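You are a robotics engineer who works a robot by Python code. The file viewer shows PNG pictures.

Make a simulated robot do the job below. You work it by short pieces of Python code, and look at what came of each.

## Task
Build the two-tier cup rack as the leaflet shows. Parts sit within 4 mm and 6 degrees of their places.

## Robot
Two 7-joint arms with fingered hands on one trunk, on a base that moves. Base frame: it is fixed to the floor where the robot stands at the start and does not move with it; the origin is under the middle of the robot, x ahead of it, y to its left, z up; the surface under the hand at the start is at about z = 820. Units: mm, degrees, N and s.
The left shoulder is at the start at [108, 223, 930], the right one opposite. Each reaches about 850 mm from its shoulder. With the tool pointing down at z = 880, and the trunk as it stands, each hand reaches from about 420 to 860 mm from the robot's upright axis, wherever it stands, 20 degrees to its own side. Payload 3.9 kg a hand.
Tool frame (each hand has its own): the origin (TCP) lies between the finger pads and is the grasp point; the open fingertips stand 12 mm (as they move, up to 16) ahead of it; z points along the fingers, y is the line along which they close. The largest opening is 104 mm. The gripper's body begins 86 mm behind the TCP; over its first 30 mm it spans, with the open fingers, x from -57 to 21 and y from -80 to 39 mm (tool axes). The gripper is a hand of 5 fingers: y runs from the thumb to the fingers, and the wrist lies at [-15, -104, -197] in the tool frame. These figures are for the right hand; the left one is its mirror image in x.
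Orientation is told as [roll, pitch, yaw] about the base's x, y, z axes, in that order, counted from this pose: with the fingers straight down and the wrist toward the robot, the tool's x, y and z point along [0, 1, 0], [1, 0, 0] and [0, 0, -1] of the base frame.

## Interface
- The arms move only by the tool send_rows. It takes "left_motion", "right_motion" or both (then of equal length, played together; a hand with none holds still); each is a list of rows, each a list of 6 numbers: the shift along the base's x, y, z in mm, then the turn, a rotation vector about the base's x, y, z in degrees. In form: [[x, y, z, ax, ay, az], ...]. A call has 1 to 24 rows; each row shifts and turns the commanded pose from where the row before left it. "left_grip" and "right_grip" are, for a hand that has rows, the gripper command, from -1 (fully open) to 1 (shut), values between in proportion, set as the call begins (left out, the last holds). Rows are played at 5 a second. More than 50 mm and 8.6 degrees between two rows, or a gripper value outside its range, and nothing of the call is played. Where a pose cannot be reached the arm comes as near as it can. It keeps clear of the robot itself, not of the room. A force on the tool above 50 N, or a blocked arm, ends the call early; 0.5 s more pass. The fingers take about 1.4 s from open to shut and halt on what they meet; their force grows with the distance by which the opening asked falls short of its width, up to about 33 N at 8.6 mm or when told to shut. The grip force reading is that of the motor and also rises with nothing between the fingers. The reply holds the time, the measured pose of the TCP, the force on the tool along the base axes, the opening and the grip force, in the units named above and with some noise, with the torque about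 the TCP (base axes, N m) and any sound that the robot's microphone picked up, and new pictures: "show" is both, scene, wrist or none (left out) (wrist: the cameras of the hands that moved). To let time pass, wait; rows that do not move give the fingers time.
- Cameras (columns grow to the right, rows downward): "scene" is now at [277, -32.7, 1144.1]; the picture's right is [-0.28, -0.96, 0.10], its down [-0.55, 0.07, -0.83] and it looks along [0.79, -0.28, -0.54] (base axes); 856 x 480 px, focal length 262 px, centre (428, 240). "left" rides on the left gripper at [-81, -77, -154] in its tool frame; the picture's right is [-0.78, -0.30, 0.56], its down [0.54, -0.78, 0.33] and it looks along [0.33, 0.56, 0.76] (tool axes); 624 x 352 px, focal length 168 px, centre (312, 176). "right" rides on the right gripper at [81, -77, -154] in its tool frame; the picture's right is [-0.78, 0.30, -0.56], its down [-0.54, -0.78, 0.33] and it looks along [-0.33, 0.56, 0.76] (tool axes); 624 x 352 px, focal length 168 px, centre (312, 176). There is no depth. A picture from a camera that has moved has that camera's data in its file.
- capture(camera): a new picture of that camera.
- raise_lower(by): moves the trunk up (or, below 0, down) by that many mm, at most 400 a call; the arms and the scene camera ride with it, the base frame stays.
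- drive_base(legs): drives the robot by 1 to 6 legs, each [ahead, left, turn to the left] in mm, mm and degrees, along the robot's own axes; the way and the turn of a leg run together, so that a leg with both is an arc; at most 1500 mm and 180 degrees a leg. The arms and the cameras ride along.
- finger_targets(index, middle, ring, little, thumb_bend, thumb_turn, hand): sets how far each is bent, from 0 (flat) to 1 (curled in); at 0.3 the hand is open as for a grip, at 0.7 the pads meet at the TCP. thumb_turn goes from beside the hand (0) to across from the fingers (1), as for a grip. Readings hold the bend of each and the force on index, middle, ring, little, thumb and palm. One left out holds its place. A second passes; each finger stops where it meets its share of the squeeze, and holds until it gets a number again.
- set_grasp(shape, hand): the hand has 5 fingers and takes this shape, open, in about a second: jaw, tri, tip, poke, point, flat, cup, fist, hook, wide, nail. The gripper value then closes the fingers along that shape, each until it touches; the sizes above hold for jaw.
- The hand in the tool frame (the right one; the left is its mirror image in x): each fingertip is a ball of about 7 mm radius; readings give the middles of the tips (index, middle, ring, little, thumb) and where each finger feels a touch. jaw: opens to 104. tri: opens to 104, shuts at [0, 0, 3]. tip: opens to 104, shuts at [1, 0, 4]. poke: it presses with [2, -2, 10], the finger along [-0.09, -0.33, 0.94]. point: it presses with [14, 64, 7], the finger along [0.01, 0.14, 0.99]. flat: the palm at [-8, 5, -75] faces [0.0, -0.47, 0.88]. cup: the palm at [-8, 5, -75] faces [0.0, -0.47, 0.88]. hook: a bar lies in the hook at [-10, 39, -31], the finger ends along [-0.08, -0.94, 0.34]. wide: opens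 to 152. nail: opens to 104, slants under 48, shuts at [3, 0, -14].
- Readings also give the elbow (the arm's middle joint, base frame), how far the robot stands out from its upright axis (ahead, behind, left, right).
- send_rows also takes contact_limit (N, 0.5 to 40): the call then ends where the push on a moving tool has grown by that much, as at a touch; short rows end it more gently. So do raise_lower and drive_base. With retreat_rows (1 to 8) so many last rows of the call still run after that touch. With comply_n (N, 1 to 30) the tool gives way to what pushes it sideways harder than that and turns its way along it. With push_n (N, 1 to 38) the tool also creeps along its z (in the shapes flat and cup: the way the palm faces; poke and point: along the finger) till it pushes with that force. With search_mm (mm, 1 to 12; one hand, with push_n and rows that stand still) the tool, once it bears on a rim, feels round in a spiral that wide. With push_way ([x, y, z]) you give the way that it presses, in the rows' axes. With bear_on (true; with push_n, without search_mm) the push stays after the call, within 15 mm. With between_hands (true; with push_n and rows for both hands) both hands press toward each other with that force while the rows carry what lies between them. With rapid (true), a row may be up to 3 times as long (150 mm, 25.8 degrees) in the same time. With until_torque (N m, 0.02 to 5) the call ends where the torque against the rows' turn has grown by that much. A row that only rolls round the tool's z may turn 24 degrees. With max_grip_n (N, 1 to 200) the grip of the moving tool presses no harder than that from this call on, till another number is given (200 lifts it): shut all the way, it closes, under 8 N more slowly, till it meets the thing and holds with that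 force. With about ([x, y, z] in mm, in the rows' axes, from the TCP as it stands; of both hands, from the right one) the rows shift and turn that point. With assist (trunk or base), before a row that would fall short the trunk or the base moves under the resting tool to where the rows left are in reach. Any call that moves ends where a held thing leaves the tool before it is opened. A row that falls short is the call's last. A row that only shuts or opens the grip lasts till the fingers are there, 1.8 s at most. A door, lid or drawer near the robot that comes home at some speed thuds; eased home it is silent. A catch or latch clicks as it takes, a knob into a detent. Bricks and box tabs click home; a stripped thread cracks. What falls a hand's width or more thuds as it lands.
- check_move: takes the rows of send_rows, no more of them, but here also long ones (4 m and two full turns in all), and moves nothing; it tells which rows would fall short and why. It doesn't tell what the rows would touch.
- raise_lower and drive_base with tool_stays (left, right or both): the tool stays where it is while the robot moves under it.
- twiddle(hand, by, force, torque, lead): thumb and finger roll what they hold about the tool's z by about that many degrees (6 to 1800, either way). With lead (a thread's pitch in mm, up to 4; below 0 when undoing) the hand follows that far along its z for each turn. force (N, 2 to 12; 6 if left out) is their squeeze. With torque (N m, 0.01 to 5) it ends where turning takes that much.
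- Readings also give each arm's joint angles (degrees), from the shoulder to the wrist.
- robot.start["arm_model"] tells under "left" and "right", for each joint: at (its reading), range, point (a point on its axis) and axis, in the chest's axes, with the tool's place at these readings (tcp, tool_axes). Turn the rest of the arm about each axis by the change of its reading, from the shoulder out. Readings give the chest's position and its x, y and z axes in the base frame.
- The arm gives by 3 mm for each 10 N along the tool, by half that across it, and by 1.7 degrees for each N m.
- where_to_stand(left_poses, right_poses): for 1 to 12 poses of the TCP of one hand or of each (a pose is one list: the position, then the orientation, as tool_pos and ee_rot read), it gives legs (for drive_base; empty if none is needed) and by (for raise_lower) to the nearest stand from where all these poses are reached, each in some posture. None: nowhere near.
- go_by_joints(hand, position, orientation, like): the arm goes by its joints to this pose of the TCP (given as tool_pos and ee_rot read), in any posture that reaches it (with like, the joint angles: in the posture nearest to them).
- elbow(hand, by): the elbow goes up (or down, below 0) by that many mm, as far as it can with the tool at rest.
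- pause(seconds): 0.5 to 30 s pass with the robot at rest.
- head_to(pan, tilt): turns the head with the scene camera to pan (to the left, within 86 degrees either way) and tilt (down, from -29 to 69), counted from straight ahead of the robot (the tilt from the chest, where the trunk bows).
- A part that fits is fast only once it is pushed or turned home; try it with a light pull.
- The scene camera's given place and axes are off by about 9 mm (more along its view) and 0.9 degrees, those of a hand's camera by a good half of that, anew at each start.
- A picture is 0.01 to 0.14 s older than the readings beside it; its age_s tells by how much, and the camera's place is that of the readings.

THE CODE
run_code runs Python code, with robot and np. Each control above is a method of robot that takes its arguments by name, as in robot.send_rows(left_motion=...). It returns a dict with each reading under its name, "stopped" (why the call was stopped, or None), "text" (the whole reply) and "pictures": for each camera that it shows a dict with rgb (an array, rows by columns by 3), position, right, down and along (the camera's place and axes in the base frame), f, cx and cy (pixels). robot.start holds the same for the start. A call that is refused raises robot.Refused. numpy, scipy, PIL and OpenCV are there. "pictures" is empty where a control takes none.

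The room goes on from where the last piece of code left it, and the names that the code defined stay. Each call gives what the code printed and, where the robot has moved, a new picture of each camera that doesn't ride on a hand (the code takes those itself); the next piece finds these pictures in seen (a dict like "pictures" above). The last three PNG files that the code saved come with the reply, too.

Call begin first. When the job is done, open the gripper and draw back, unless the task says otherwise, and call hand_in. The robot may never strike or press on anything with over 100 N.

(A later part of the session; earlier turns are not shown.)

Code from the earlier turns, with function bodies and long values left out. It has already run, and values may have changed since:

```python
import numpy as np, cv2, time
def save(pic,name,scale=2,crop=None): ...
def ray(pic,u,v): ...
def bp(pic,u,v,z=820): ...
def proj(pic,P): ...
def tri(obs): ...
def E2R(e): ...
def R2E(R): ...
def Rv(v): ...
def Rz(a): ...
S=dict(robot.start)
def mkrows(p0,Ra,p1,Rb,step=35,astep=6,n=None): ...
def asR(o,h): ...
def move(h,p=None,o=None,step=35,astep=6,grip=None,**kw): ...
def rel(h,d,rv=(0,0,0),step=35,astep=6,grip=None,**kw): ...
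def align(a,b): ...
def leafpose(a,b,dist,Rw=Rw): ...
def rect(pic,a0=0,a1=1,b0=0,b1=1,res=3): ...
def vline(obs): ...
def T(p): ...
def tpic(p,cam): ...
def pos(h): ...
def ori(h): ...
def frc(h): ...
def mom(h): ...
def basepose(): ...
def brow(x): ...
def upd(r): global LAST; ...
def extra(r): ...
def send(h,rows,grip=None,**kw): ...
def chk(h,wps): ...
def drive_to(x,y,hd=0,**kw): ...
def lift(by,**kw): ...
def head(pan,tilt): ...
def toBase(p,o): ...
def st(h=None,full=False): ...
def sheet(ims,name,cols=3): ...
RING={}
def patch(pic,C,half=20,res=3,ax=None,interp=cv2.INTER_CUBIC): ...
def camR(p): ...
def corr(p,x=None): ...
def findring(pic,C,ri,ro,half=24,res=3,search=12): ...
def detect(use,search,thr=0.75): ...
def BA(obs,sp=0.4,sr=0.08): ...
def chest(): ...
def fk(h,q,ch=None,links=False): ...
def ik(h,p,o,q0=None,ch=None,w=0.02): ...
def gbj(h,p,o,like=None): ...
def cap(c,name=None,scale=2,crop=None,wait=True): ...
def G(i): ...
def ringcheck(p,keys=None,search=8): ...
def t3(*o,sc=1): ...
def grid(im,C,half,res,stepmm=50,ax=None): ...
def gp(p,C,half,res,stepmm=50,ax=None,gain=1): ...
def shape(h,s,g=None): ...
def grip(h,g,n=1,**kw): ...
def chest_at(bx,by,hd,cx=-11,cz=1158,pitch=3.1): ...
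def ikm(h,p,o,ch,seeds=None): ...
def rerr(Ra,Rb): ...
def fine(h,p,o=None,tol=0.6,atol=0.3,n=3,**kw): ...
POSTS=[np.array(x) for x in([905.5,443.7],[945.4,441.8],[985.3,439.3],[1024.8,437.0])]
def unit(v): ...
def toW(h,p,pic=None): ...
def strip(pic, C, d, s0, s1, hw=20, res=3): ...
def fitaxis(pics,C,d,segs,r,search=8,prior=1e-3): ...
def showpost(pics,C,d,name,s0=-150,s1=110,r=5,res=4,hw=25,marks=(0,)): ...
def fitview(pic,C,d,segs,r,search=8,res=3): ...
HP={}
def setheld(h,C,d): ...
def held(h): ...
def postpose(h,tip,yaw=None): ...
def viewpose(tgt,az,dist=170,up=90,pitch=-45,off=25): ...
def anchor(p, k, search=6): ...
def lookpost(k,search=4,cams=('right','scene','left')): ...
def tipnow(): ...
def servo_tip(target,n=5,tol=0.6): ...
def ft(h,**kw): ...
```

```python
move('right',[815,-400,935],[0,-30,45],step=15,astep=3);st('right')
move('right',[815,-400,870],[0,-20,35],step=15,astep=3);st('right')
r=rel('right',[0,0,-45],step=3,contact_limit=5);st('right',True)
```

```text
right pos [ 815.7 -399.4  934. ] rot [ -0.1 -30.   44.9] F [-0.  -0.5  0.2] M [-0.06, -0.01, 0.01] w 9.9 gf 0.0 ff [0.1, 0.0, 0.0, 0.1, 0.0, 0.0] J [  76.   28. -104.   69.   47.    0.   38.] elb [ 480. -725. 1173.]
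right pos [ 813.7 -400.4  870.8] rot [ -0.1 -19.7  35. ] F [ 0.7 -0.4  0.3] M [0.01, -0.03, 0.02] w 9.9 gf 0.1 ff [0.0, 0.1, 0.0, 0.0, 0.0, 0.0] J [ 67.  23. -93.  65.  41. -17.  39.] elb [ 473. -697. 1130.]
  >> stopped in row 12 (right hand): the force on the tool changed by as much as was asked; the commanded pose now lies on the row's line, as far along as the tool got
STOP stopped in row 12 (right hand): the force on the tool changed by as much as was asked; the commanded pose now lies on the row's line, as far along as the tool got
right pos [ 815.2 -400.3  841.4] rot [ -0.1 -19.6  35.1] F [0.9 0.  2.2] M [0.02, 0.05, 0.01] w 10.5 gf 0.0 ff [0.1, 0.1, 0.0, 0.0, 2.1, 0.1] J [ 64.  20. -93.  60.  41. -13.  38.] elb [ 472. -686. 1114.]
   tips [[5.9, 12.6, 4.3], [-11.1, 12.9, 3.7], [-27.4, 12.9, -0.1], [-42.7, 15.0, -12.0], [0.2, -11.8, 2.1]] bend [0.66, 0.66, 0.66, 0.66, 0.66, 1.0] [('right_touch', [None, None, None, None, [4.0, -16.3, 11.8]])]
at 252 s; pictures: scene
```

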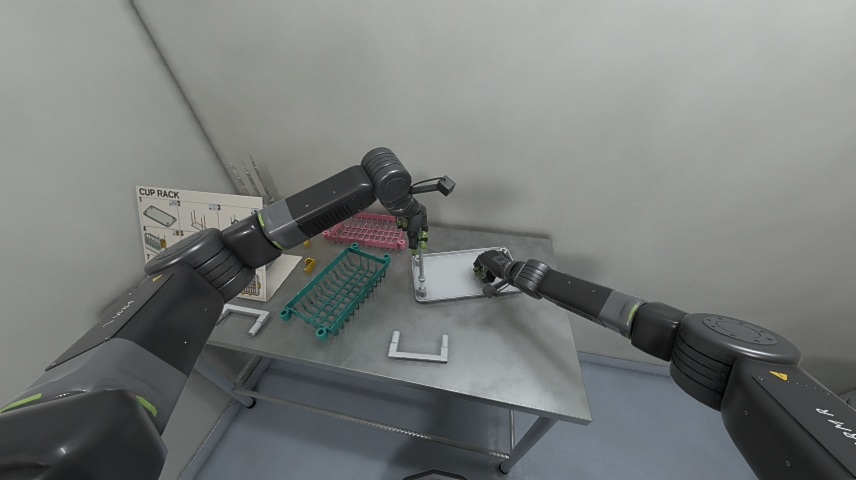

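```python
for i in range(8):
    send('right',[[0,0,-1.5,0,0,0],[0]*6,[0]*6]); 
    if frc('right')[2]>11: break
st('right',True)
for v in(0.69,0.67,0.65):
    ft('left',index=v); print(frc('right'))
b=cap('right','b.png')
```

```text
right pos [ 813.7 -399.8  842. ] rot [  0.1 -20.1  35. ] F [-0.9 -2.5 15.2] M [-0.1, 0.17, 0.04] w 8.6 gf 0.1 ff [0.0, 0.0, 0.1, 0.1, 15.1, 0.1] J [ 64.  20. -93.  59.  41. -13.  38.] elb [ 471. -687. 1116.]
   tips [[5.9, 12.6, 4.3], [-11.1, 12.9, 3.7], [-27.4, 12.9, -0.1], [-42.7, 15.0, -12.0], [0.0, -12.2, 2.5]] bend [0.66, 0.66, 0.66, 0.66, 0.68, 1.0] [('right_touch', [None, None, None, None, [2.1, -15.0, 12.2]])]
{'index': 0.69} F [-2.2  0.6  0.2] ff [7.2, 6.5, 0.0, 0.0, 0.0, 0.0] bend [0.7, 0.73, 1.0, 1.0, 0.58, 1.0] tips [[-10.1, 5.3, 4.2], [10.5, -4.1, -0.3], [2.8, -27.7, 1.7]] [[-7.0, 12.3, -11.2], [4.3, 11.8, -7.1], None, None, None]
[ 1.1 -1.2 13.5]
{'index': 0.67} F [0.7 1.3 0.5] ff [1.6, 2.3, 0.0, 0.0, 0.0, 0.0] bend [0.65, 0.74, 1.0, 1.0, 0.58, 1.0] tips [[-13.0, 10.4, 4.3], [10.3, -5.0, 1.5], [2.8, -27.7, 1.7]] [[-9.2, 12.9, -2.1], [3.2, 9.8, -6.4], None, None, None]
[ 1.1 -2.1 14.9]
{'index': 0.65} F [-2.9 -1.2  0.6] ff [10.9, 10.2, 0.0, 0.1, 0.0, 0.1] bend [0.62, 0.73, 1.0, 1.0, 0.58, 1.0] tips [[-9.5, 14.9, 5.1], [9.9, -4.1, 1.8], [2.8, -27.7, 1.7]] [[-6.7, 15.7, 2.1], [4.7, 12.1, -6.7], None, None, None]
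[ 0.9 -0.8 13.1]
at 260 s; pictures: scene, b.png
```

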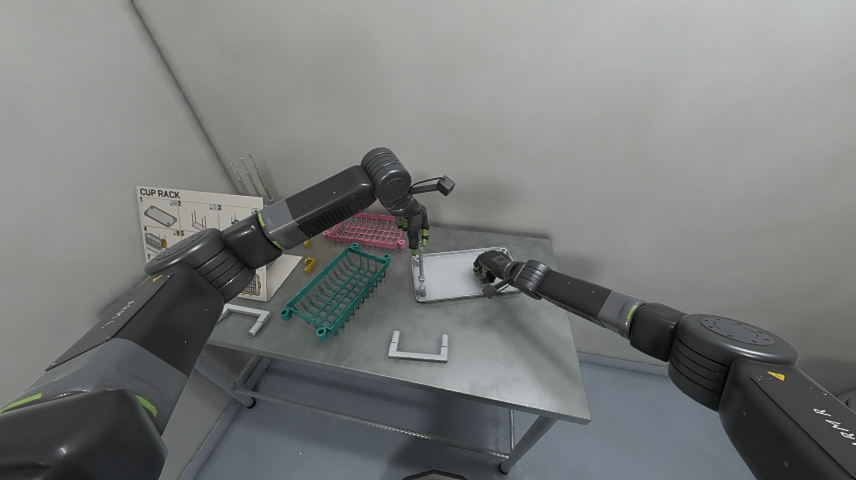

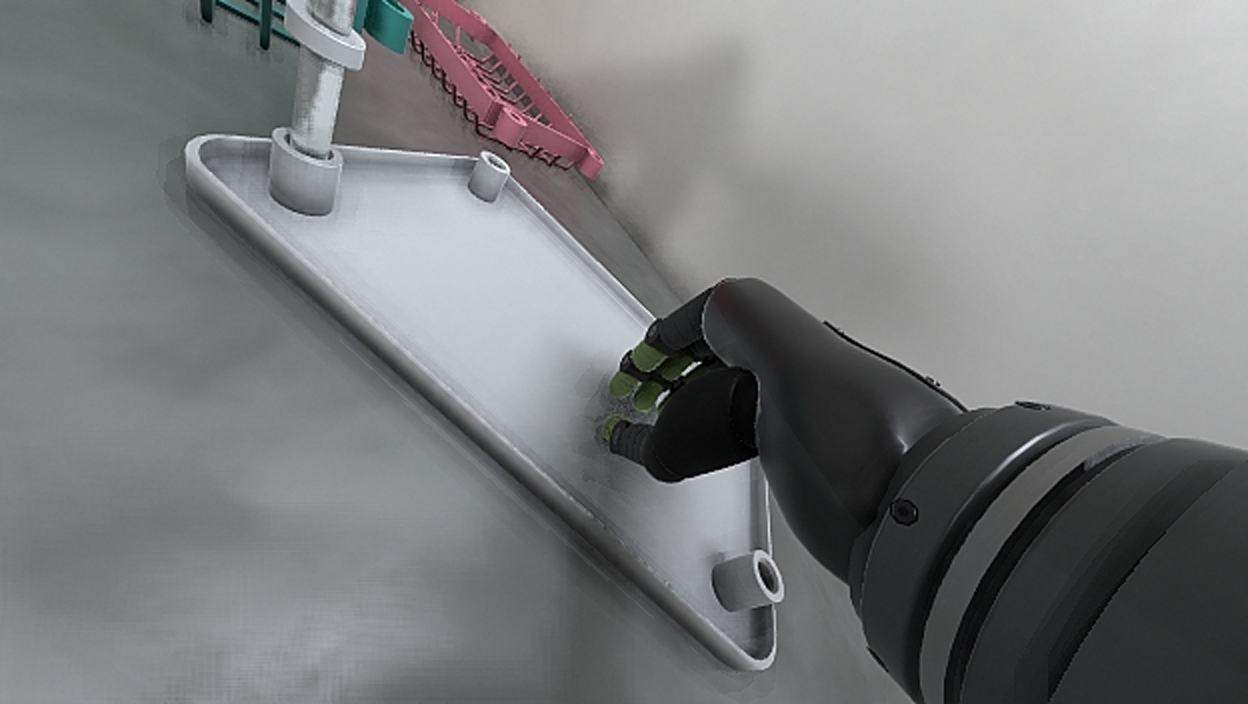

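```python
ft('left',index=0.60)
ft('left',index=0.5)
st('left',True)
```

```text
{'index': 0.6} F [ 1.6  0.3 -1.6] ff [3.0, 2.3, 0.0, 0.0, 0.0, 0.1] bend [0.6, 0.74, 1.0, 1.0, 0.58, 1.0] tips [[-11.2, 19.2, 4.6], [9.8, -6.7, 0.0], [2.8, -27.7, 1.7]] [[-6.0, 16.6, 5.3], [4.8, 10.0, -6.8], None, None, None]
{'index': 0.5} F [-0.2  0.7 -0.6] ff [0.0, 0.7, 0.1, 0.0, 0.0, 0.1] bend [0.51, 0.74, 1.0, 1.0, 0.58, 1.0] tips [[-11.4, 30.5, 4.5], [10.4, -4.8, 0.7], [2.8, -27.7, 1.7]] [None, [3.3, 11.2, -7.8], None, None, None]
left pos [ 714.8 -233.9 1031.1] rot [-5.6 11.5 -0.6] F [-0.2  0.7 -0.6] M [0.0, 0.0, 0.01] w 45.1 gf 0.6 ff [0.0, 0.7, 0.1, 0.0, 0.0, 0.1] J [ 73.  33. -66.  91.  58. -84.  53.] elb [ 456.   20. 1175.]
   tips [[-11.4, 30.5, 4.5], [10.4, -4.8, 0.7], [25.7, -3.7, -66.3], [37.1, -5.1, -70.4], [2.8, -27.7, 1.7]] bend [0.51, 0.74, 1.0, 1.0, 0.58, 1.0] [('left_touch', [None, [3.3, 11.2, -7.8], None, None, None])]
at 263 s; pictures: scene
```

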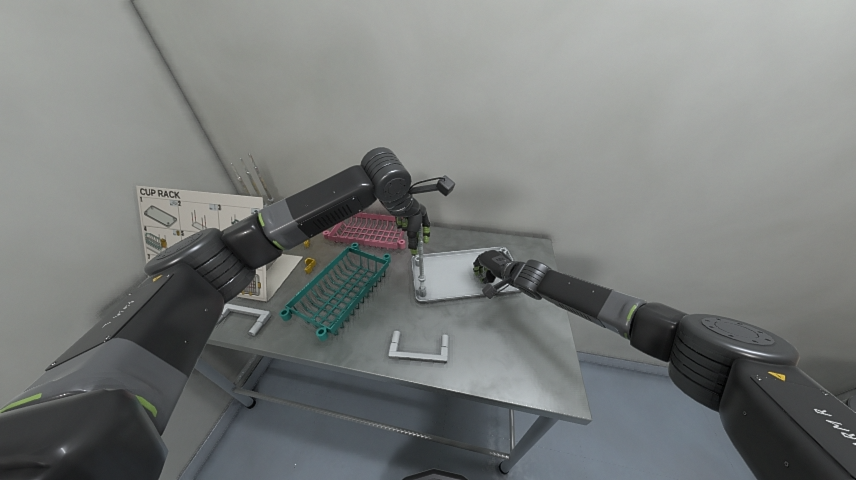

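```python
rel('left',[2,3,0]);ft('left',middle=0.5)
rel('left',[0,0,110],step=10,contact_limit=4);st('left')
rel('right',[0,0,30],step=10)
move('right',[760,-480,1010],[0,-40,40],step=25);st('right')
b=cap('right','b.png');a=cap('left');s=cap('scene')
for x in(a,b,s): ringcheck(x,['tBL','tFR','tBR'])
```

```text
{'middle': 0.5} F [-0.4  0.5 -0.3] ff [0.0, 0.0, 0.0, 0.1, 0.0, 0.1] bend [0.5, 0.62, 1.0, 1.0, 0.55, 1.0] tips [[-6.2, 31.8, 4.2], [11.7, 17.9, 2.4], [2.8, -27.7, 1.7]] None
left pos [ 718.7 -230.7 1141.9] rot [-5.5 11.5 -0.6] F [-0.   0.4  0.3] M [-0.0, 0.01, 0.03] w 45.1 gf 0.1 ff [0.0, 0.1, 0.1, 0.0, 0.0, 0.0] J [ 83.  31. -60.  87.  65. -95.  50.] elb [ 470.    6. 1226.]
right pos [ 760.6 -480.9 1010. ] rot [  0.2 -40.1  40. ] F [0.  0.2 0.2] M [-0.01, 0.02, 0.02] w 11.8 gf 0.0 ff [0.1, 0.0, 0.0, 0.0, 0.0, 0.0] J [ 58.  49. -73.  96.  29.  -9.  40.] elb [ 386. -827. 1136.]
{'tBL': [-0.4, -1.8], 'tFR': [1.7, -0.2], 'tBR': [1.2, 0.8]}
{'tBL': [-2.1, -1.4], 'tFR': [1.5, -1.1], 'tBR': [1.2, -0.1]}
{'tFR': [2.0, -0.6], 'tBR': [1.4, 0.4]}
at 275 s; pictures: scene, b.png
```

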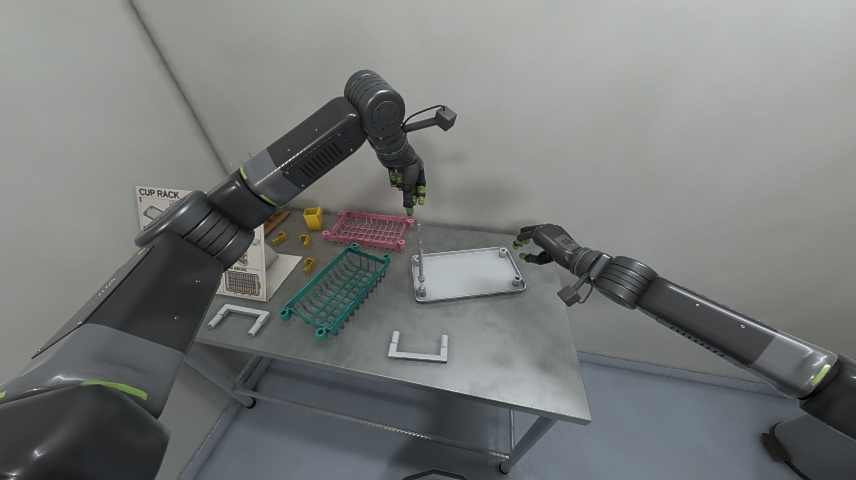

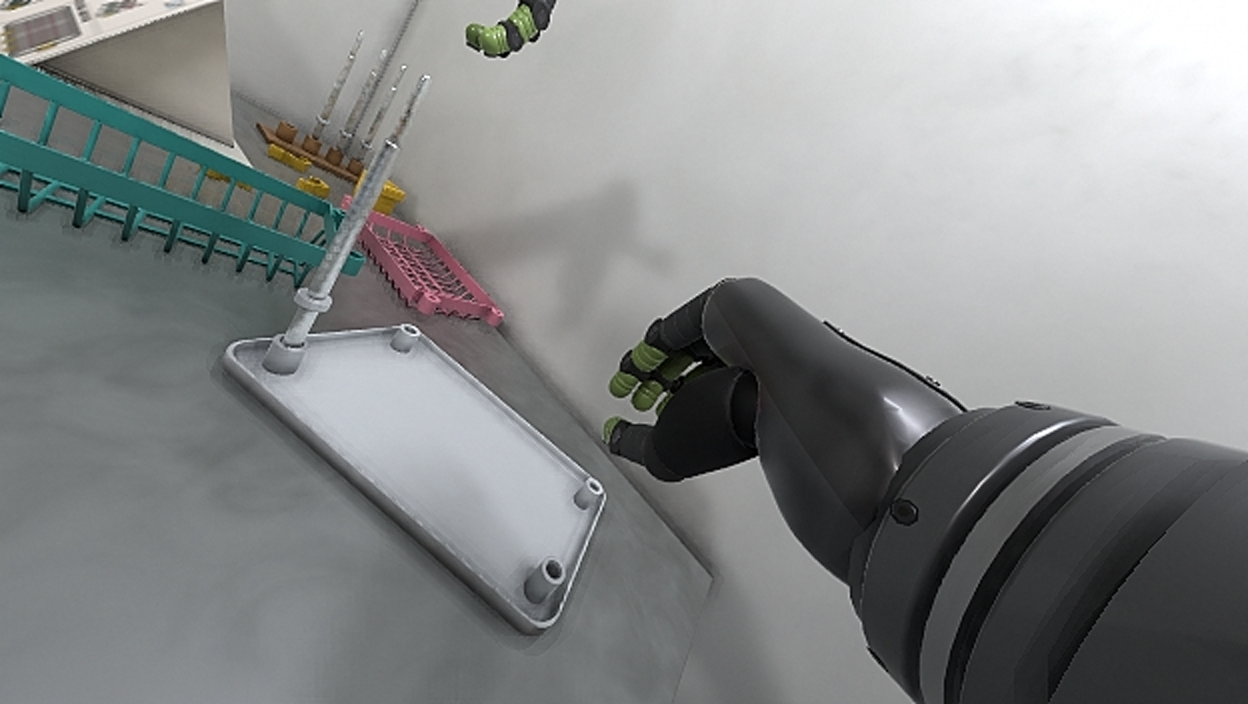

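```python
C,d=fitaxis([b,s],RING['tFL']*[1,1,0]+[-1,-1,899],np.array([0,0,-1.]),[[(-130,-12),(12,40)]]*2,5.8,6);print(C,d*100)
showpost([b,s],C,d,'a.png',s0=-210,s1=90,r=6,res=3)
move('left',[700,-130,1220],[0,0,0])
shape('right','tri',0.15)
FR=RING['tFR']+[1.6,-0.6,0]
move('right',[FR[0],FR[1],930],[0,-5,25],step=20);st('right')
move('right',[FR[0],FR[1],875],[0,-5,25],step=10);fine('right',[FR[0],FR[1],875],[0,-5,25]);st('right',True)
b=cap('right','b.png')
```

```text
views [[-0.4, 0.2, 6.4], [0.1, -0.0, 2.7]] res [-0.  0.  0. -0.]
[ 729.2 -236.5  899. ] [   0.5    0.2 -100. ]
right pos [ 814.7 -507.7  931.8] rot [-0.1 -4.7 24.8] F [0.7 1.  0.5] M [-0.02, -0.02, 0.05] w 44.4 gf 0.0 ff [0.0, 0.0, 0.0, 0.2, 0.0, 0.0] J [  82.   32. -101.   70.   69.  -34.   27.] elb [ 478. -747. 1206.]
right pos [ 813.8 -509.5  874.5] rot [-0.1 -5.1 24.9] F [-0.2  0.6  0. ] M [-0.03, 0.01, 0.05] w 44.4 gf 0.1 ff [0.0, 0.0, 0.1, 0.0, 0.0, 0.0] J [  76.   29. -102.   65.   67.  -28.   27.] elb [ 478. -732. 1177.]
   tips [[8.3, 29.1, 3.8], [-9.7, 29.9, 3.6], [-24.3, -7.8, -54.9], [-36.6, -8.2, -61.7], [-0.6, -29.9, 2.7]] bend [0.53, 0.53, 0.95, 0.96, 0.53, 1.0] []
at 285 s; pictures: scene, a.png, b.png
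```

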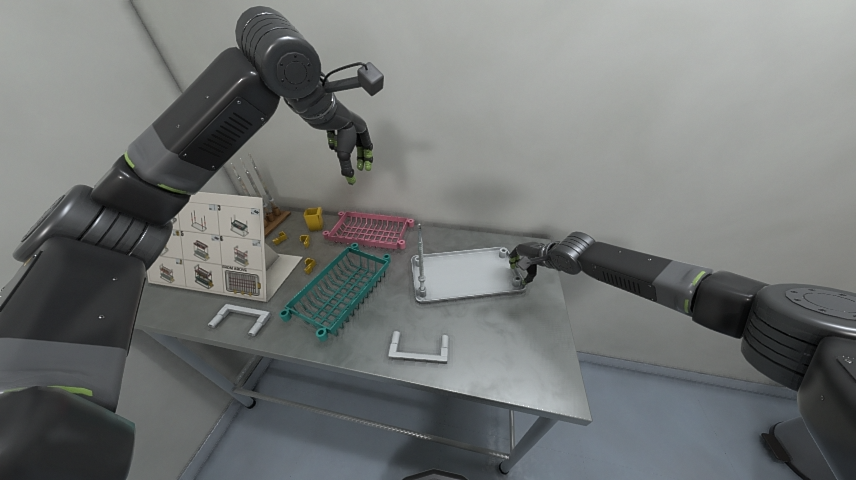

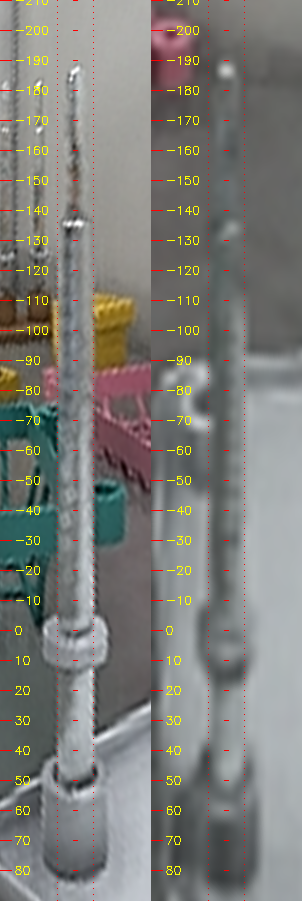

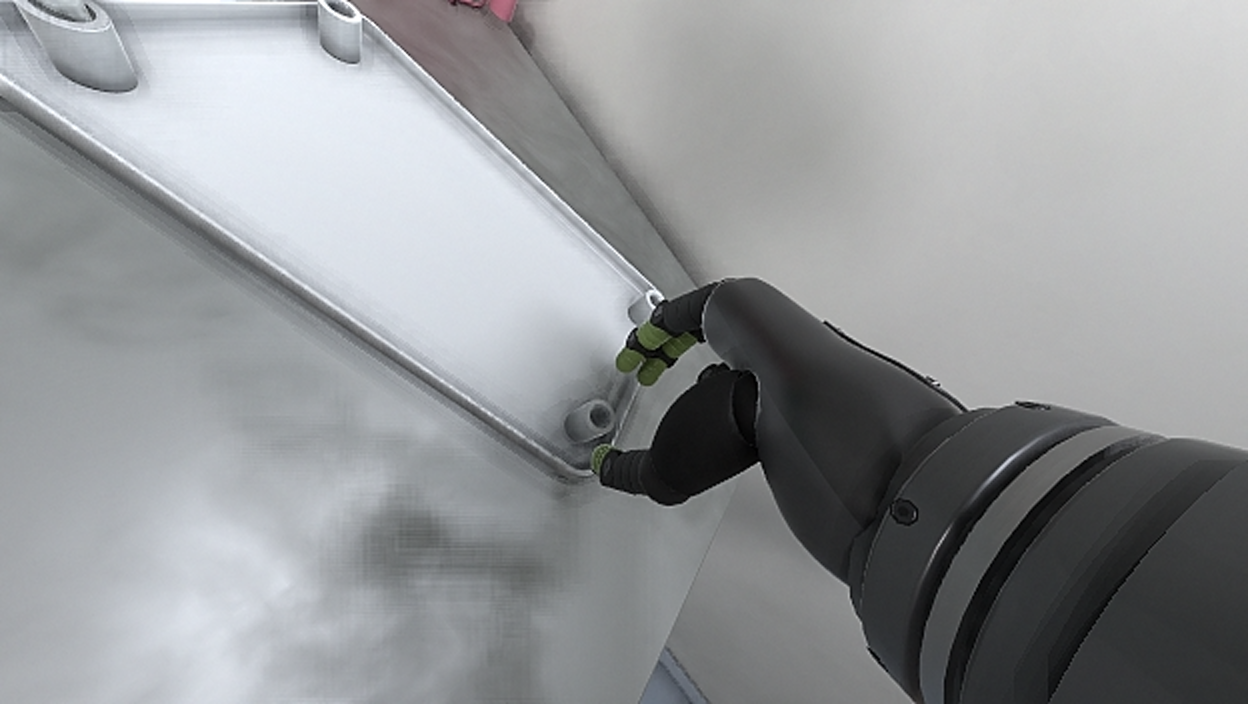

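```python
r=rel('right',[1,1,-25.5],step=3,contact_limit=3);st('right')
grip('right',1,max_grip_n=18);grip('right',1,3);st('right',True)
p0=pos('right')
r=rel('right',[725-816,-504+508.5,0.5],[0,0,-17.6],step=4,astep=1,contact_limit=10);st('right',True)
grip('right',0.15);rel('right',[0,0,50],step=10)
move('right',[720,-480,1010],[0,-25,20],step=25)
b=cap('right','b.png');a=cap('left');s=cap('scene')
```

```text
>> stopped in row 9 (right hand): the force on the tool changed by as much as was asked; the commanded pose now lies on the row's line, as far along as the tool got
STOP stopped in row 9 (right hand): the force on the tool changed by as much as was asked; the commanded pose now lies on the row's line, as far along as the tool got
right pos [ 817.7 -509.1  852.8] rot [-0.1 -5.  25. ] F [-0.7 -0.   1. ] M [-0.03, 0.04, 0.02] w 44.4 gf 0.1 ff [0.1, 0.0, 0.0, 0.1, 0.6, 0.1] J [  74.   27. -102.   61.   67.  -26.   25.] elb [ 476. -718. 1167.]
right pos [ 815.4 -507.7  851.9] rot [-0.1 -5.1 25. ] F [ 0.2 -1.   0.3] M [0.0, 0.0, 0.0] w 13.2 gf 17.8 ff [8.4, 9.6, 0.0, 0.1, 16.2, 0.0] J [  74.   27. -102.   61.   67.  -26.   26.] elb [ 475. -722. 1165.]
   tips [[9.2, 13.3, 4.1], [-9.6, 10.4, 4.4], [-25.6, -6.1, -64.3], [-37.2, -5.9, -69.7], [0.3, -15.9, 1.0]] bend [0.65, 0.68, 1.0, 1.0, 0.63, 1.0] [('right_touch', [[5.9, 8.6, 3.7], [-4.7, 6.8, 4.0], None, None, [-0.4, -11.0, 3.4]])]
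right pos [ 724.5 -504.6  852.6] rot [ 0.1 -5.2  7.3] F [0.3 1.  0.3] M [0.01, 0.03, 0.01] w 12.7 gf 18.2 ff [8.6, 7.5, 0.0, 0.1, 15.2, 0.0] J [ 66.  37. -93.  91.  27. -52.  72.] elb [ 439. -770. 1137.]
   tips [[9.2, 13.3, 4.1], [-9.6, 10.4, 4.4], [-25.5, -5.3, -66.4], [-37.2, -5.9, -69.7], [-0.8, -15.8, 2.0]] bend [0.66, 0.68, 1.0, 1.0, 0.63, 1.0] [('right_touch', [[6.3, 8.5, 2.7], [-6.3, 7.4, 2.8], None, None, [-0.6, -10.9, 3.7]])]
at 302 s; pictures: scene, b.png
```

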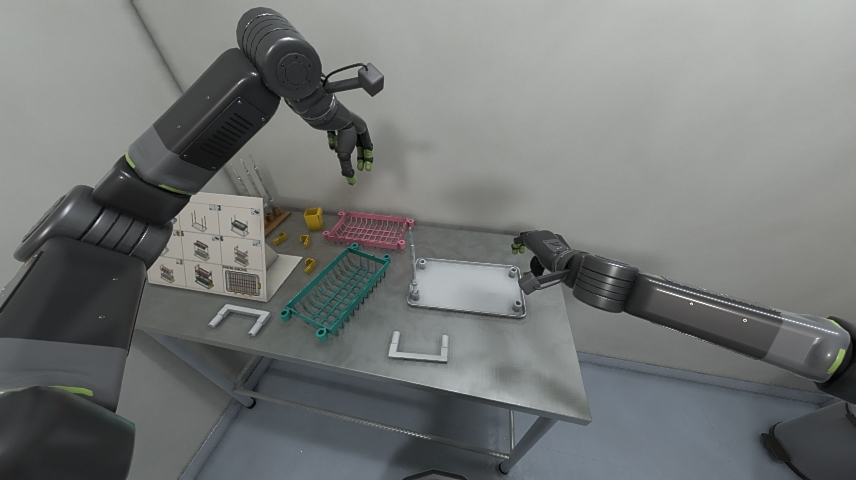

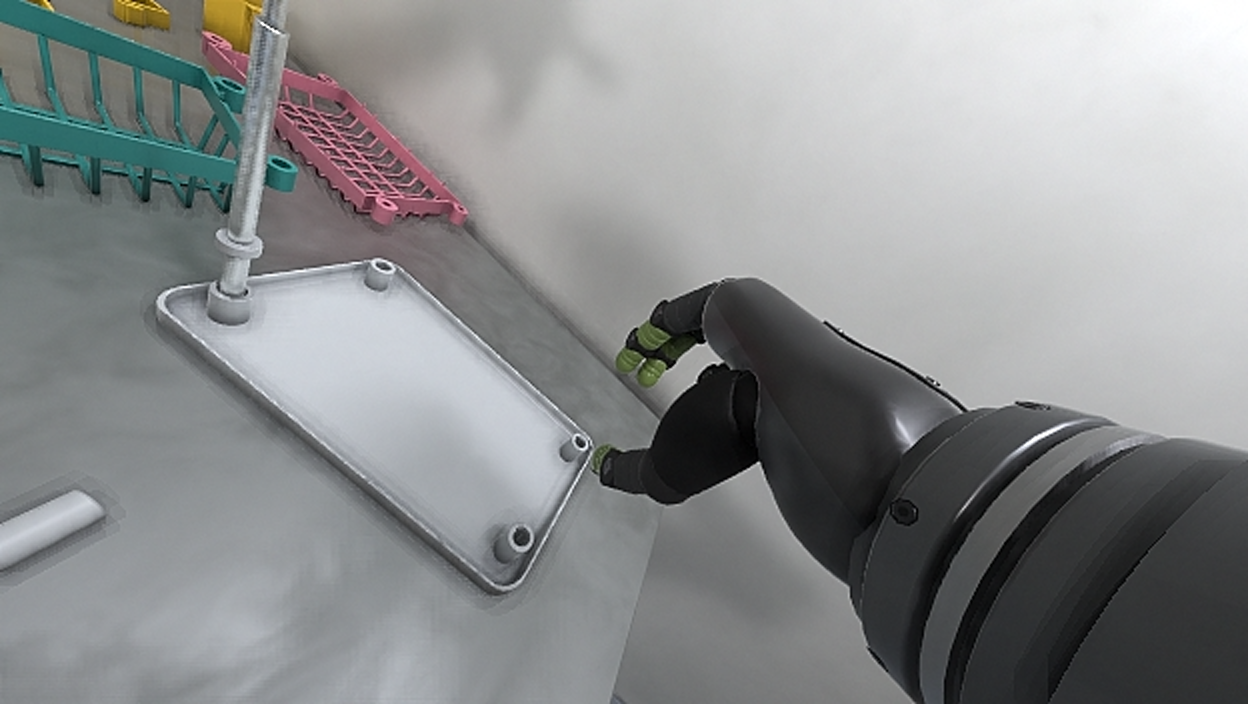

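```python
for k,(u,v) in dict(tBL=(381,266),tBR=(580,441),tFR=(521,537)).items(): RING[k]=bp(b,u/2,v/2,851.7)
def updtray(pics,keys,search=8):
    # fit the rigid socket pattern
    loc=dict(tFL=[-62,142.3],tBL=[62,142.3],tFR=[-62,-142.3],tBR=[62,-142.3]);A=[];B=[]
    for p in pics:
        o=ringcheck(p,keys,search)
        for k,v in o.items(): A.append(loc[k]);B.append((RING[k]+v)[:2])
    A=np.array(A);B=np.array(B);a=A-A.mean(0);b_=B-B.mean(0)
    th=np.arctan2((a[:,0]*b_[:,1]-a[:,1]*b_[:,0]).sum(),(a*b_).sum());R=Rz(np.degrees(th))[:2,:2];t=B.mean(0)-R@A.mean(0)
    for k in loc: RING[k]=np.r_[R@loc[k]+t,851.7]
    print('tray',t,round(np.degrees(th),2),'rms',np.sqrt(((A@R.T+t-B)**2).sum(1).mean()).round(2),{k:RING[k][:2].round(1).tolist() for k in loc})
    return t,np.degrees(th)
updtray([a,b,s],['tBL','tBR','tFR'])
move('right',[620,-640,1200],[0,-25,10]);st()
def go_posts(by=125,hd=-25,bx=205):
    b=basepose()
    r=upd(robot.drive_base(legs=[[0,0,float(hd-b[2])]]));extra(r)
    drive_to(bx,by,hd)
go_posts(); st()
```

```text
{'tBL': [0.8, -2.2], 'tBR': [-3.2, -0.0], 'tFR': [-0.7, 0.7]}
{'tBL': [2.1, -1.0], 'tBR': [-1.5, -1.3], 'tFR': [0.1, -0.4]}
{'tBL': [1.2, -1.9], 'tBR': [-2.1, -1.7], 'tFR': [0.3, -0.6]}
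tray [ 782.3 -359.1] 2.3 rms 0.85 {'tFL': [714.6, -219.4], 'tBL': [838.5, -214.4], 'tFR': [726.0, -503.8], 'tBR': [849.9, -498.8]}
left pos [ 699.7 -129.  1219.5] rot [0.1 0.1 0. ] F [-0.5  0.2 -0.6] M [-0.0, 0.04, 0.0] w 45.1 gf 0.0 ff [0.0, 0.0, 0.0, 0.1, 0.0, 0.0] J [ 88.  46. -56.  98.  65. -97.  43.] elb [ 423.   76. 1257.]
right pos [ 619.6 -639.9 1199.4] rot [  0.2 -25.    9.8] F [ 0.3  0.5 -0.2] M [-0.01, 0.02, -0.04] w 43.5 gf 0.1 ff [0.1, 0.0, 0.1, 0.0, 0.0, 0.1] J [ 94.  82. -75. 134.  57. -59.  53.] elb [ 258. -912. 1263.]
base [206.9 123.8 -24.5]
left pos [ 783.7  119.7 1220.4] rot [ -0.1   0.2 -25.3] F [-0.4  0.5 -0.1] M [-0.04, -0.01, 0.0] w 45.1 gf 0.0 ff [0.1, 0.0, 0.0, 0.1, 0.0, 0.1] J [ 88.  46. -56.  98.  65. -97.  43.] elb [ 620.  427. 1255.]
right pos [ 491.8 -307.5 1198.7] rot [  0.2 -25.  -15.6] F [-0.3  0.5  0.9] M [0.03, -0.01, -0.01] w 43.5 gf 0.0 ff [0.1, 0.1, 0.0, 0.0, 0.0, 0.0] J [ 94.  82. -75. 134.  57. -59.  53.] elb [  51. -401. 1264.]
at 309 s; pictures: scene
```

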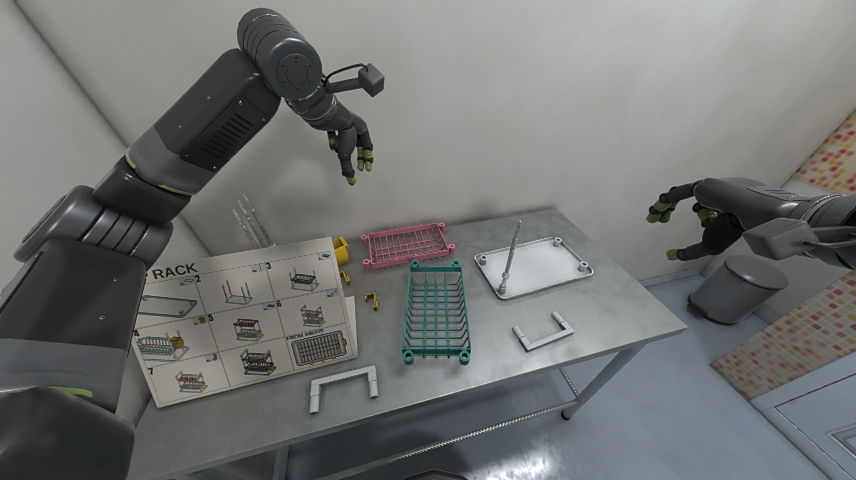

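```python
def over_post(P):
    shape('left','tri',0.45)
    move('left',[860,300,1200],[0,0,20]);move('left',[*P,1135],[0,0,55]);fine('left',[*P,1125],[0,0,55]);st('left')
    a=cap('left')
    return a
P=POSTS[1]
a=over_post(P)
sheet([gp(a,[*P,1092],15,10,5),gp(a,[*P,905],30,5,5)],'a.png',2)
move('left',[*P,1037],[0,0,55],step=10,contact_limit=4); fine('left',[*P,1037],[0,0,55]); st('left',True)
a=cap('left','b.png',4,(230,120,450,300))
```

```text
left pos [ 945.4  443.  1125.9] rot [-0.  -0.2 55.2] F [-0.3 -0.8  0.4] M [-0.05, -0.02, -0.01] w 26.4 gf 0.0 ff [0.0, 0.0, 0.1, 0.0, 0.0, 0.0] J [ 82.  54. -59.  59.  36. -99.  71.] elb [ 604.  471. 1236.]
left pos [ 945.5  444.  1036.1] rot [ 0.2 -0.2 55.2] F [-0.1 -0.7 -1.6] M [-0.01, 0.02, 0.01] w 26.4 gf 0.1 ff [0.0, 0.1, 0.0, 0.0, 0.1, 0.0] J [ 72.  56. -61.  61.  38. -91.  78.] elb [ 594.  480. 1201.]
   tips [[-8.1, 20.8, 4.1], [9.0, 21.0, 3.5], [25.3, -6.7, -55.2], [37.1, -7.3, -60.5], [0.3, -22.1, 3.8]] bend [0.59, 0.59, 0.95, 0.96, 0.6, 1.0] []
at 326 s; pictures: scene, a.png, b.png
```

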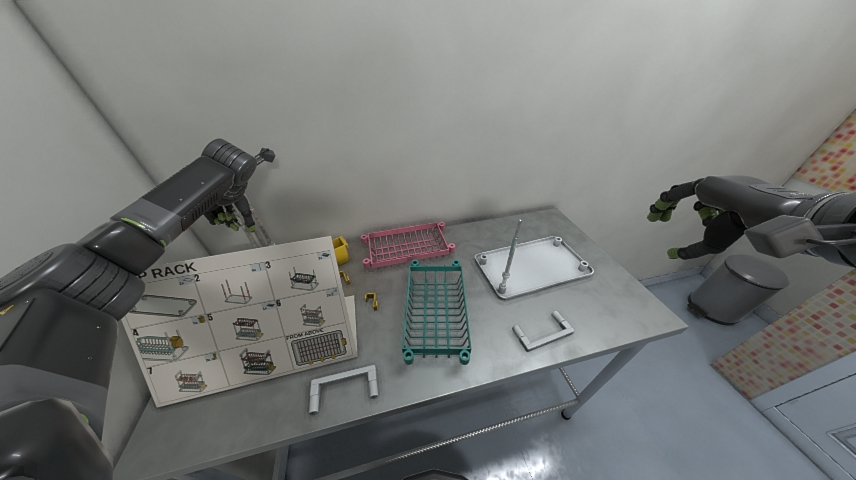

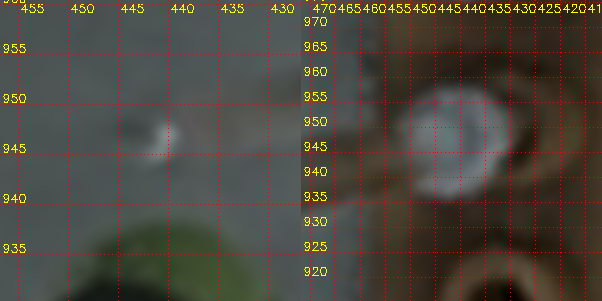

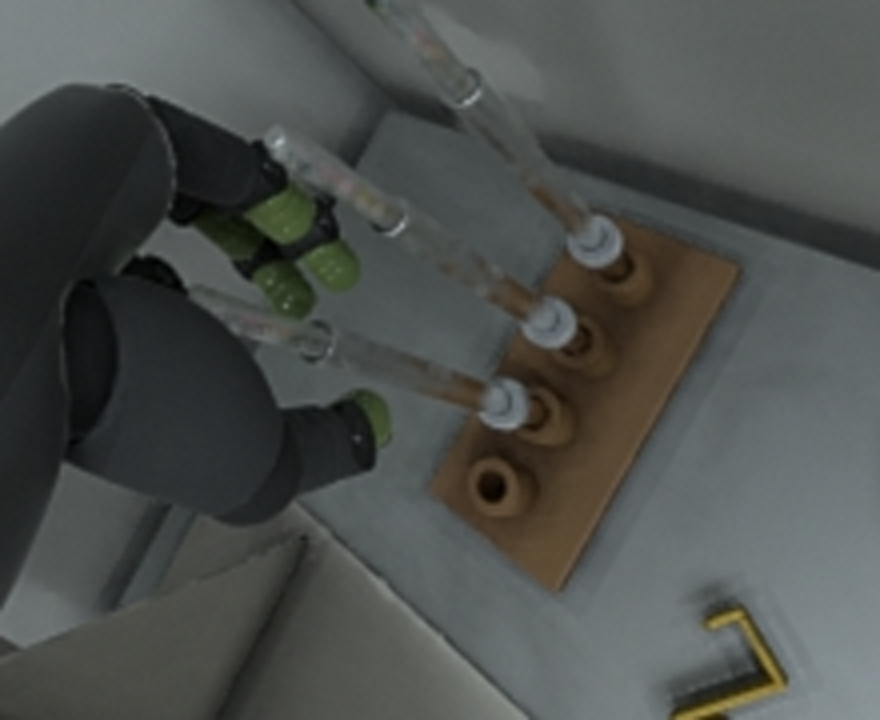

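```python
rel('left',[0.3,-1.5,0])
grip('left',1,max_grip_n=7); grip('left',1,4); st('left',True)
rel('left',[0,0,15],step=5,contact_limit=6); st('left')
rel('left',[0,0,65],step=8,contact_limit=6); st('left',True)
a=cap('left','a.png',4,(230,120,450,300)); print(S['left_mean force'])
upd(robot.pause(seconds=5)); st('left',True)
a=cap('left','b.png',4,(230,120,450,300))
```

```text
left pos [ 945.2  443.2 1034.9] rot [ 0.2 -0.2 55.2] F [-0.7 -0.1  0.3] M [0.01, -0.01, 0.0] w 0.8 gf 7.1 ff [2.4, 5.0, 0.0, 0.0, 6.5, 0.1] J [ 72.  56. -61.  60.  38. -91.  78.] elb [ 595.  477. 1199.]
   tips [[-8.8, 5.0, 2.6], [8.3, 9.8, 4.3], [24.0, -5.6, -65.1], [36.9, -6.3, -70.3], [-1.6, -9.9, 2.7]] bend [0.7, 0.68, 1.0, 1.0, 0.69, 1.0] [('left_touch', [[-3.8, 3.4, 3.9], [5.7, 6.3, 3.8], None, None, [0.9, -4.7, 3.2]])]
left pos [ 947.4  442.4 1050.8] rot [ 0.2 -0.2 55.2] F [-0.3 -0.2 -0.3] M [-0.01, 0.02, 0.02] w 0.8 gf 6.8 ff [2.3, 4.9, 0.0, 0.0, 6.3, 0.0] J [ 74.  56. -60.  60.  37. -92.  77.] elb [ 595.  478. 1205.]
left pos [ 948.5  442.1 1116.7] rot [ 0.2 -0.2 55.2] F [-1.1  0.8 -0.2] M [-0.0, 0.01, 0.0] w 2.1 gf 7.1 ff [2.9, 6.8, 0.1, 0.1, 6.8, 0.0] J [ 82.  55. -61.  59.  37. -98.  72.] elb [ 599.  473. 1234.]
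   tips [[-8.8, 4.1, 4.1], [7.5, 10.6, 4.8], [24.9, -3.2, -65.0], [36.2, -5.1, -70.5], [-1.6, -9.9, 2.7]] bend [0.7, 0.68, 1.0, 1.0, 0.68, 1.0] [('left_touch', [[-4.2, 2.2, 2.4], [5.7, 5.4, 3.7], None, None, [1.1, -3.5, 2.8]])]
[-0.19, 0.11, -0.47]
left pos [ 948.5  442.2 1116.6] rot [ 0.2 -0.2 55.2] F [-0.4 -0.4 -0.6] M [-0.0, 0.01, 0.03] w 2.3 gf 7.0 ff [3.5, 7.3, 0.1, 0.0, 6.8, 0.0] J [ 82.  55. -61.  59.  37. -98.  72.] elb [ 599.  473. 1234.]
   tips [[-8.8, 4.1, 4.1], [7.5, 10.6, 4.8], [24.9, -3.2, -65.0], [36.2, -5.1, -70.5], [-1.6, -9.9, 2.7]] bend [0.7, 0.68, 1.0, 1.0, 0.68, 1.0] [('left_touch', [[-4.5, 2.9, 2.8], [5.5, 5.6, 4.1], None, None, [1.0, -4.9, 2.6]])]
at 339 s; pictures: scene, a.png, b.png
```

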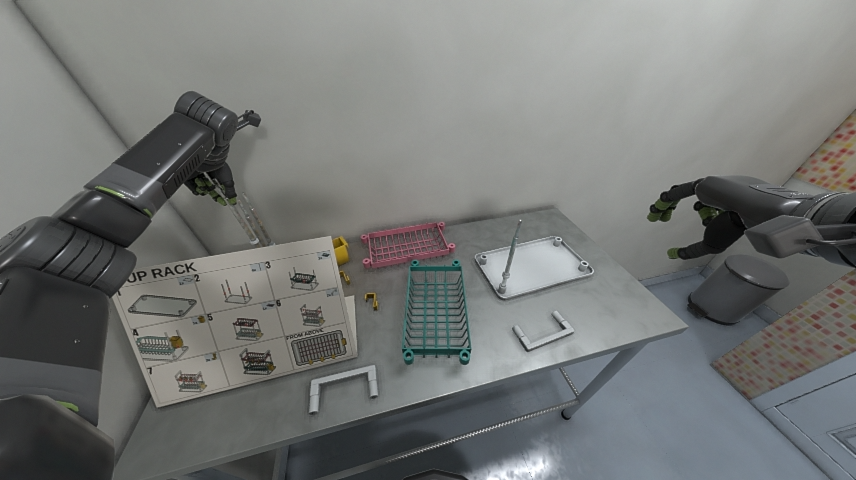

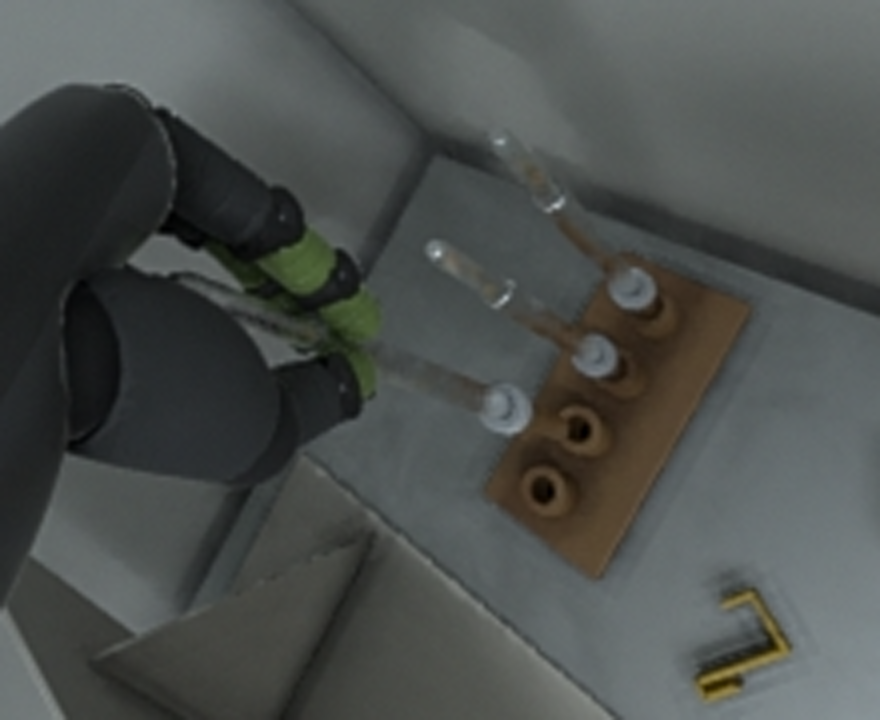

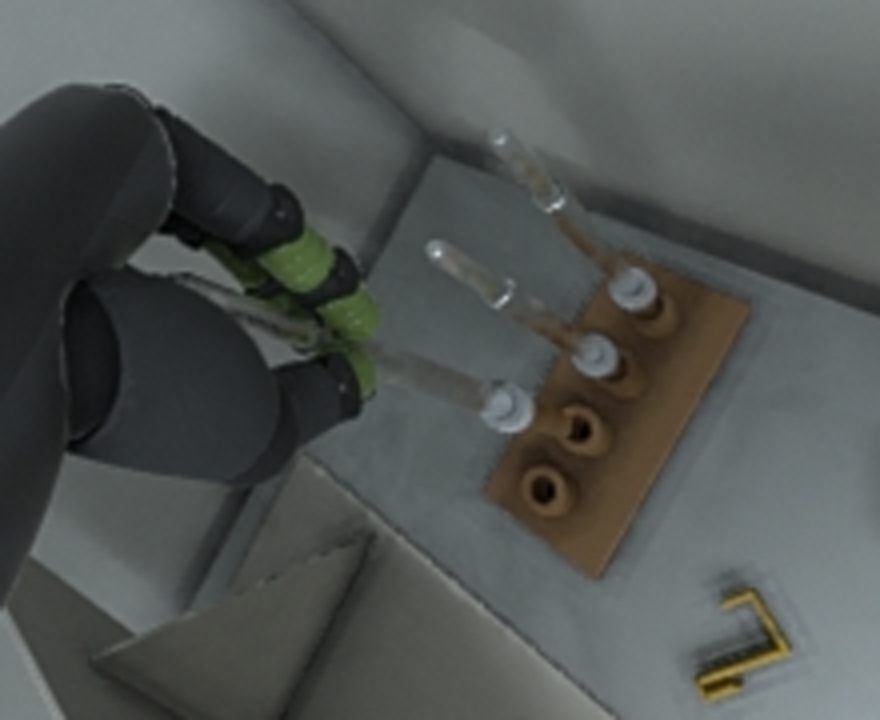

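```python
def carry_out():
    p=pos('left')
    move('left',[p[0]-10,p[1],1165],[0,0,55],step=15)
    move('left',[895,400,1170],[0,0,50],step=15)
    move('left',[880,130,1170],[0,0,0],step=20)
    move('left',[860,80,1170],[0,0,-20],step=20); st('left',True)
carry_out()
drive_to(190,-560,basepose()[2]); st('left')
r=upd(robot.drive_base(legs=[[0,0,float(-basepose()[2])]],tool_stays='left'));extra(r);print(basepose()); st()
head(0,40)
```

```text
left pos [ 861.6   79.9 1170.1] rot [  0.1  -0.1 -20.1] F [ 1.4 -1.1  0. ] M [-0.0, -0.02, -0.02] w 1.4 gf 5.5 ff [2.2, 5.7, 0.0, 0.0, 4.7, 0.0] J [ 86.  36. -60.  80.  55. -89.  40.] elb [ 634.  370. 1235.]
   tips [[-7.7, 4.8, 3.5], [8.6, 9.9, 3.8], [25.2, -4.8, -64.4], [36.4, -6.8, -70.2], [-1.1, -9.6, 2.7]] bend [0.7, 0.68, 1.0, 1.0, 0.69, 1.0] [('left_touch', [[-3.5, 3.1, 3.1], [6.3, 5.7, 3.6], None, None, [-1.2, -4.1, 3.4]])]
base [ 185.7 -570.7  -25.1]
left pos [ 838.1 -613.4 1170. ] rot [ -0.1  -0.2 -20.2] F [-0.2  0.7 -1. ] M [0.04, -0.03, -0.01] w 1.3 gf 5.0 ff [2.0, 5.9, 0.0, 0.0, 4.8, 0.0] J [ 86.  36. -60.  80.  55. -88.  40.] elb [ 614. -324. 1237.]
[ 183.7 -567.4   -0.1]
left pos [ 839.1 -616.1 1169.2] rot [  0.    0.  -20.1] F [ 0.3  0.1 -0.9] M [0.01, 0.06, 0.03] w 1.7 gf 4.5 ff [1.5, 5.4, 0.0, 0.0, 4.8, 0.0] J [ 93.  -3. -63.  43.  57. -75.  22.] elb [ 521. -381. 1272.]
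right pos [ 626.5 -843.  1198.5] rot [  0.1 -24.9   9.2] F [-0.1  0.4  0.2] M [0.01, -0.01, 0.01] w 43.5 gf 0.1 ff [0.0, 0.1, 0.0, 0.0, 0.0, 0.0] J [ 92.  81. -72. 134.  58. -61.  52.] elb [  266. -1112.  1258.]
at 357 s; pictures: scene
```

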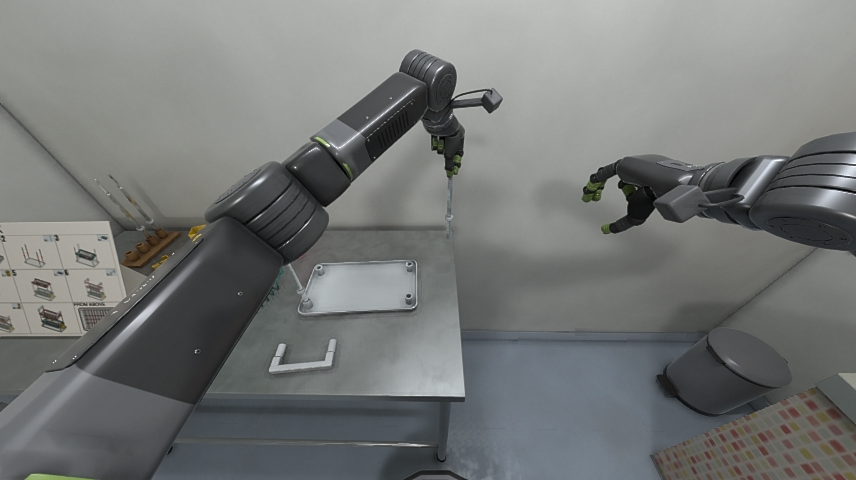

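```python
HP['C']=np.array([0,0,131.]);HP['d']=np.array([0,0,1.])
k='tBR'
p,Rt=postpose('left',RING[k]+[0,0,25],-20)
move('left',[p[0],p[1],1150],Rt,step=20);move('left',p,Rt,step=15);st('left')
vp=viewpose(RING[k]+[0,0,30],55,190,100,-40);print(vp[0]);chk('right',[([750,-700,1080],[0,-35,25]),vp])
move('right',[750,-700,1080],[0,-35,25]);move('right',*vp,step=25);st('right')
C,d,V=lookpost(k,10);save(V[0],'b.png')
```

```text
left pos [ 850.5 -499.2 1082.2] rot [  0.    0.  -20.1] F [ 0.   0.9 -1. ] M [-0.02, -0.02, -0.02] w 2.6 gf 5.0 ff [1.4, 4.9, 0.0, 0.0, 4.9, 0.1] J [ 80.  14. -62.  58.  56. -71.  18.] elb [ 512. -281. 1205.]
[ 918.2 -645.6  913.2]
every row is in reach
right pos [ 918.2 -644.6  913.5] rot [ -0.4 -40.   30.3] F [ 0.5 -0.2  0.4] M [-0.01, 0.02, 0.0] w 43.5 gf 0.0 ff [0.0, 0.0, 0.0, 0.0, 0.1, 0.0] J [ 59.  17. -71.  43.   1.   6.  60.] elb [ 473. -864. 1090.]
anchor right tBR [0.  0.9 0. ] 0.87
anchor scene tBR [-0.1 -0.2  0. ] 0.96
anchor left tBR [ 0.6 -1.3  0. ] 0.93
model [ 1.5  2.7 24.5] [   0.    0. -100.]
views [[3.5, -5.5, 3.4], [1.2, -5.3, 2.1], [0.1, -4.8, 3.4]] res [ 0.1 -0.2  0.2 -0.3 -0.4  0.5]
seen [-1.9  7.8 24.6] [ -3.7   3.3 -99.9]
at 365 s; pictures: scene, a.png, b.png
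```

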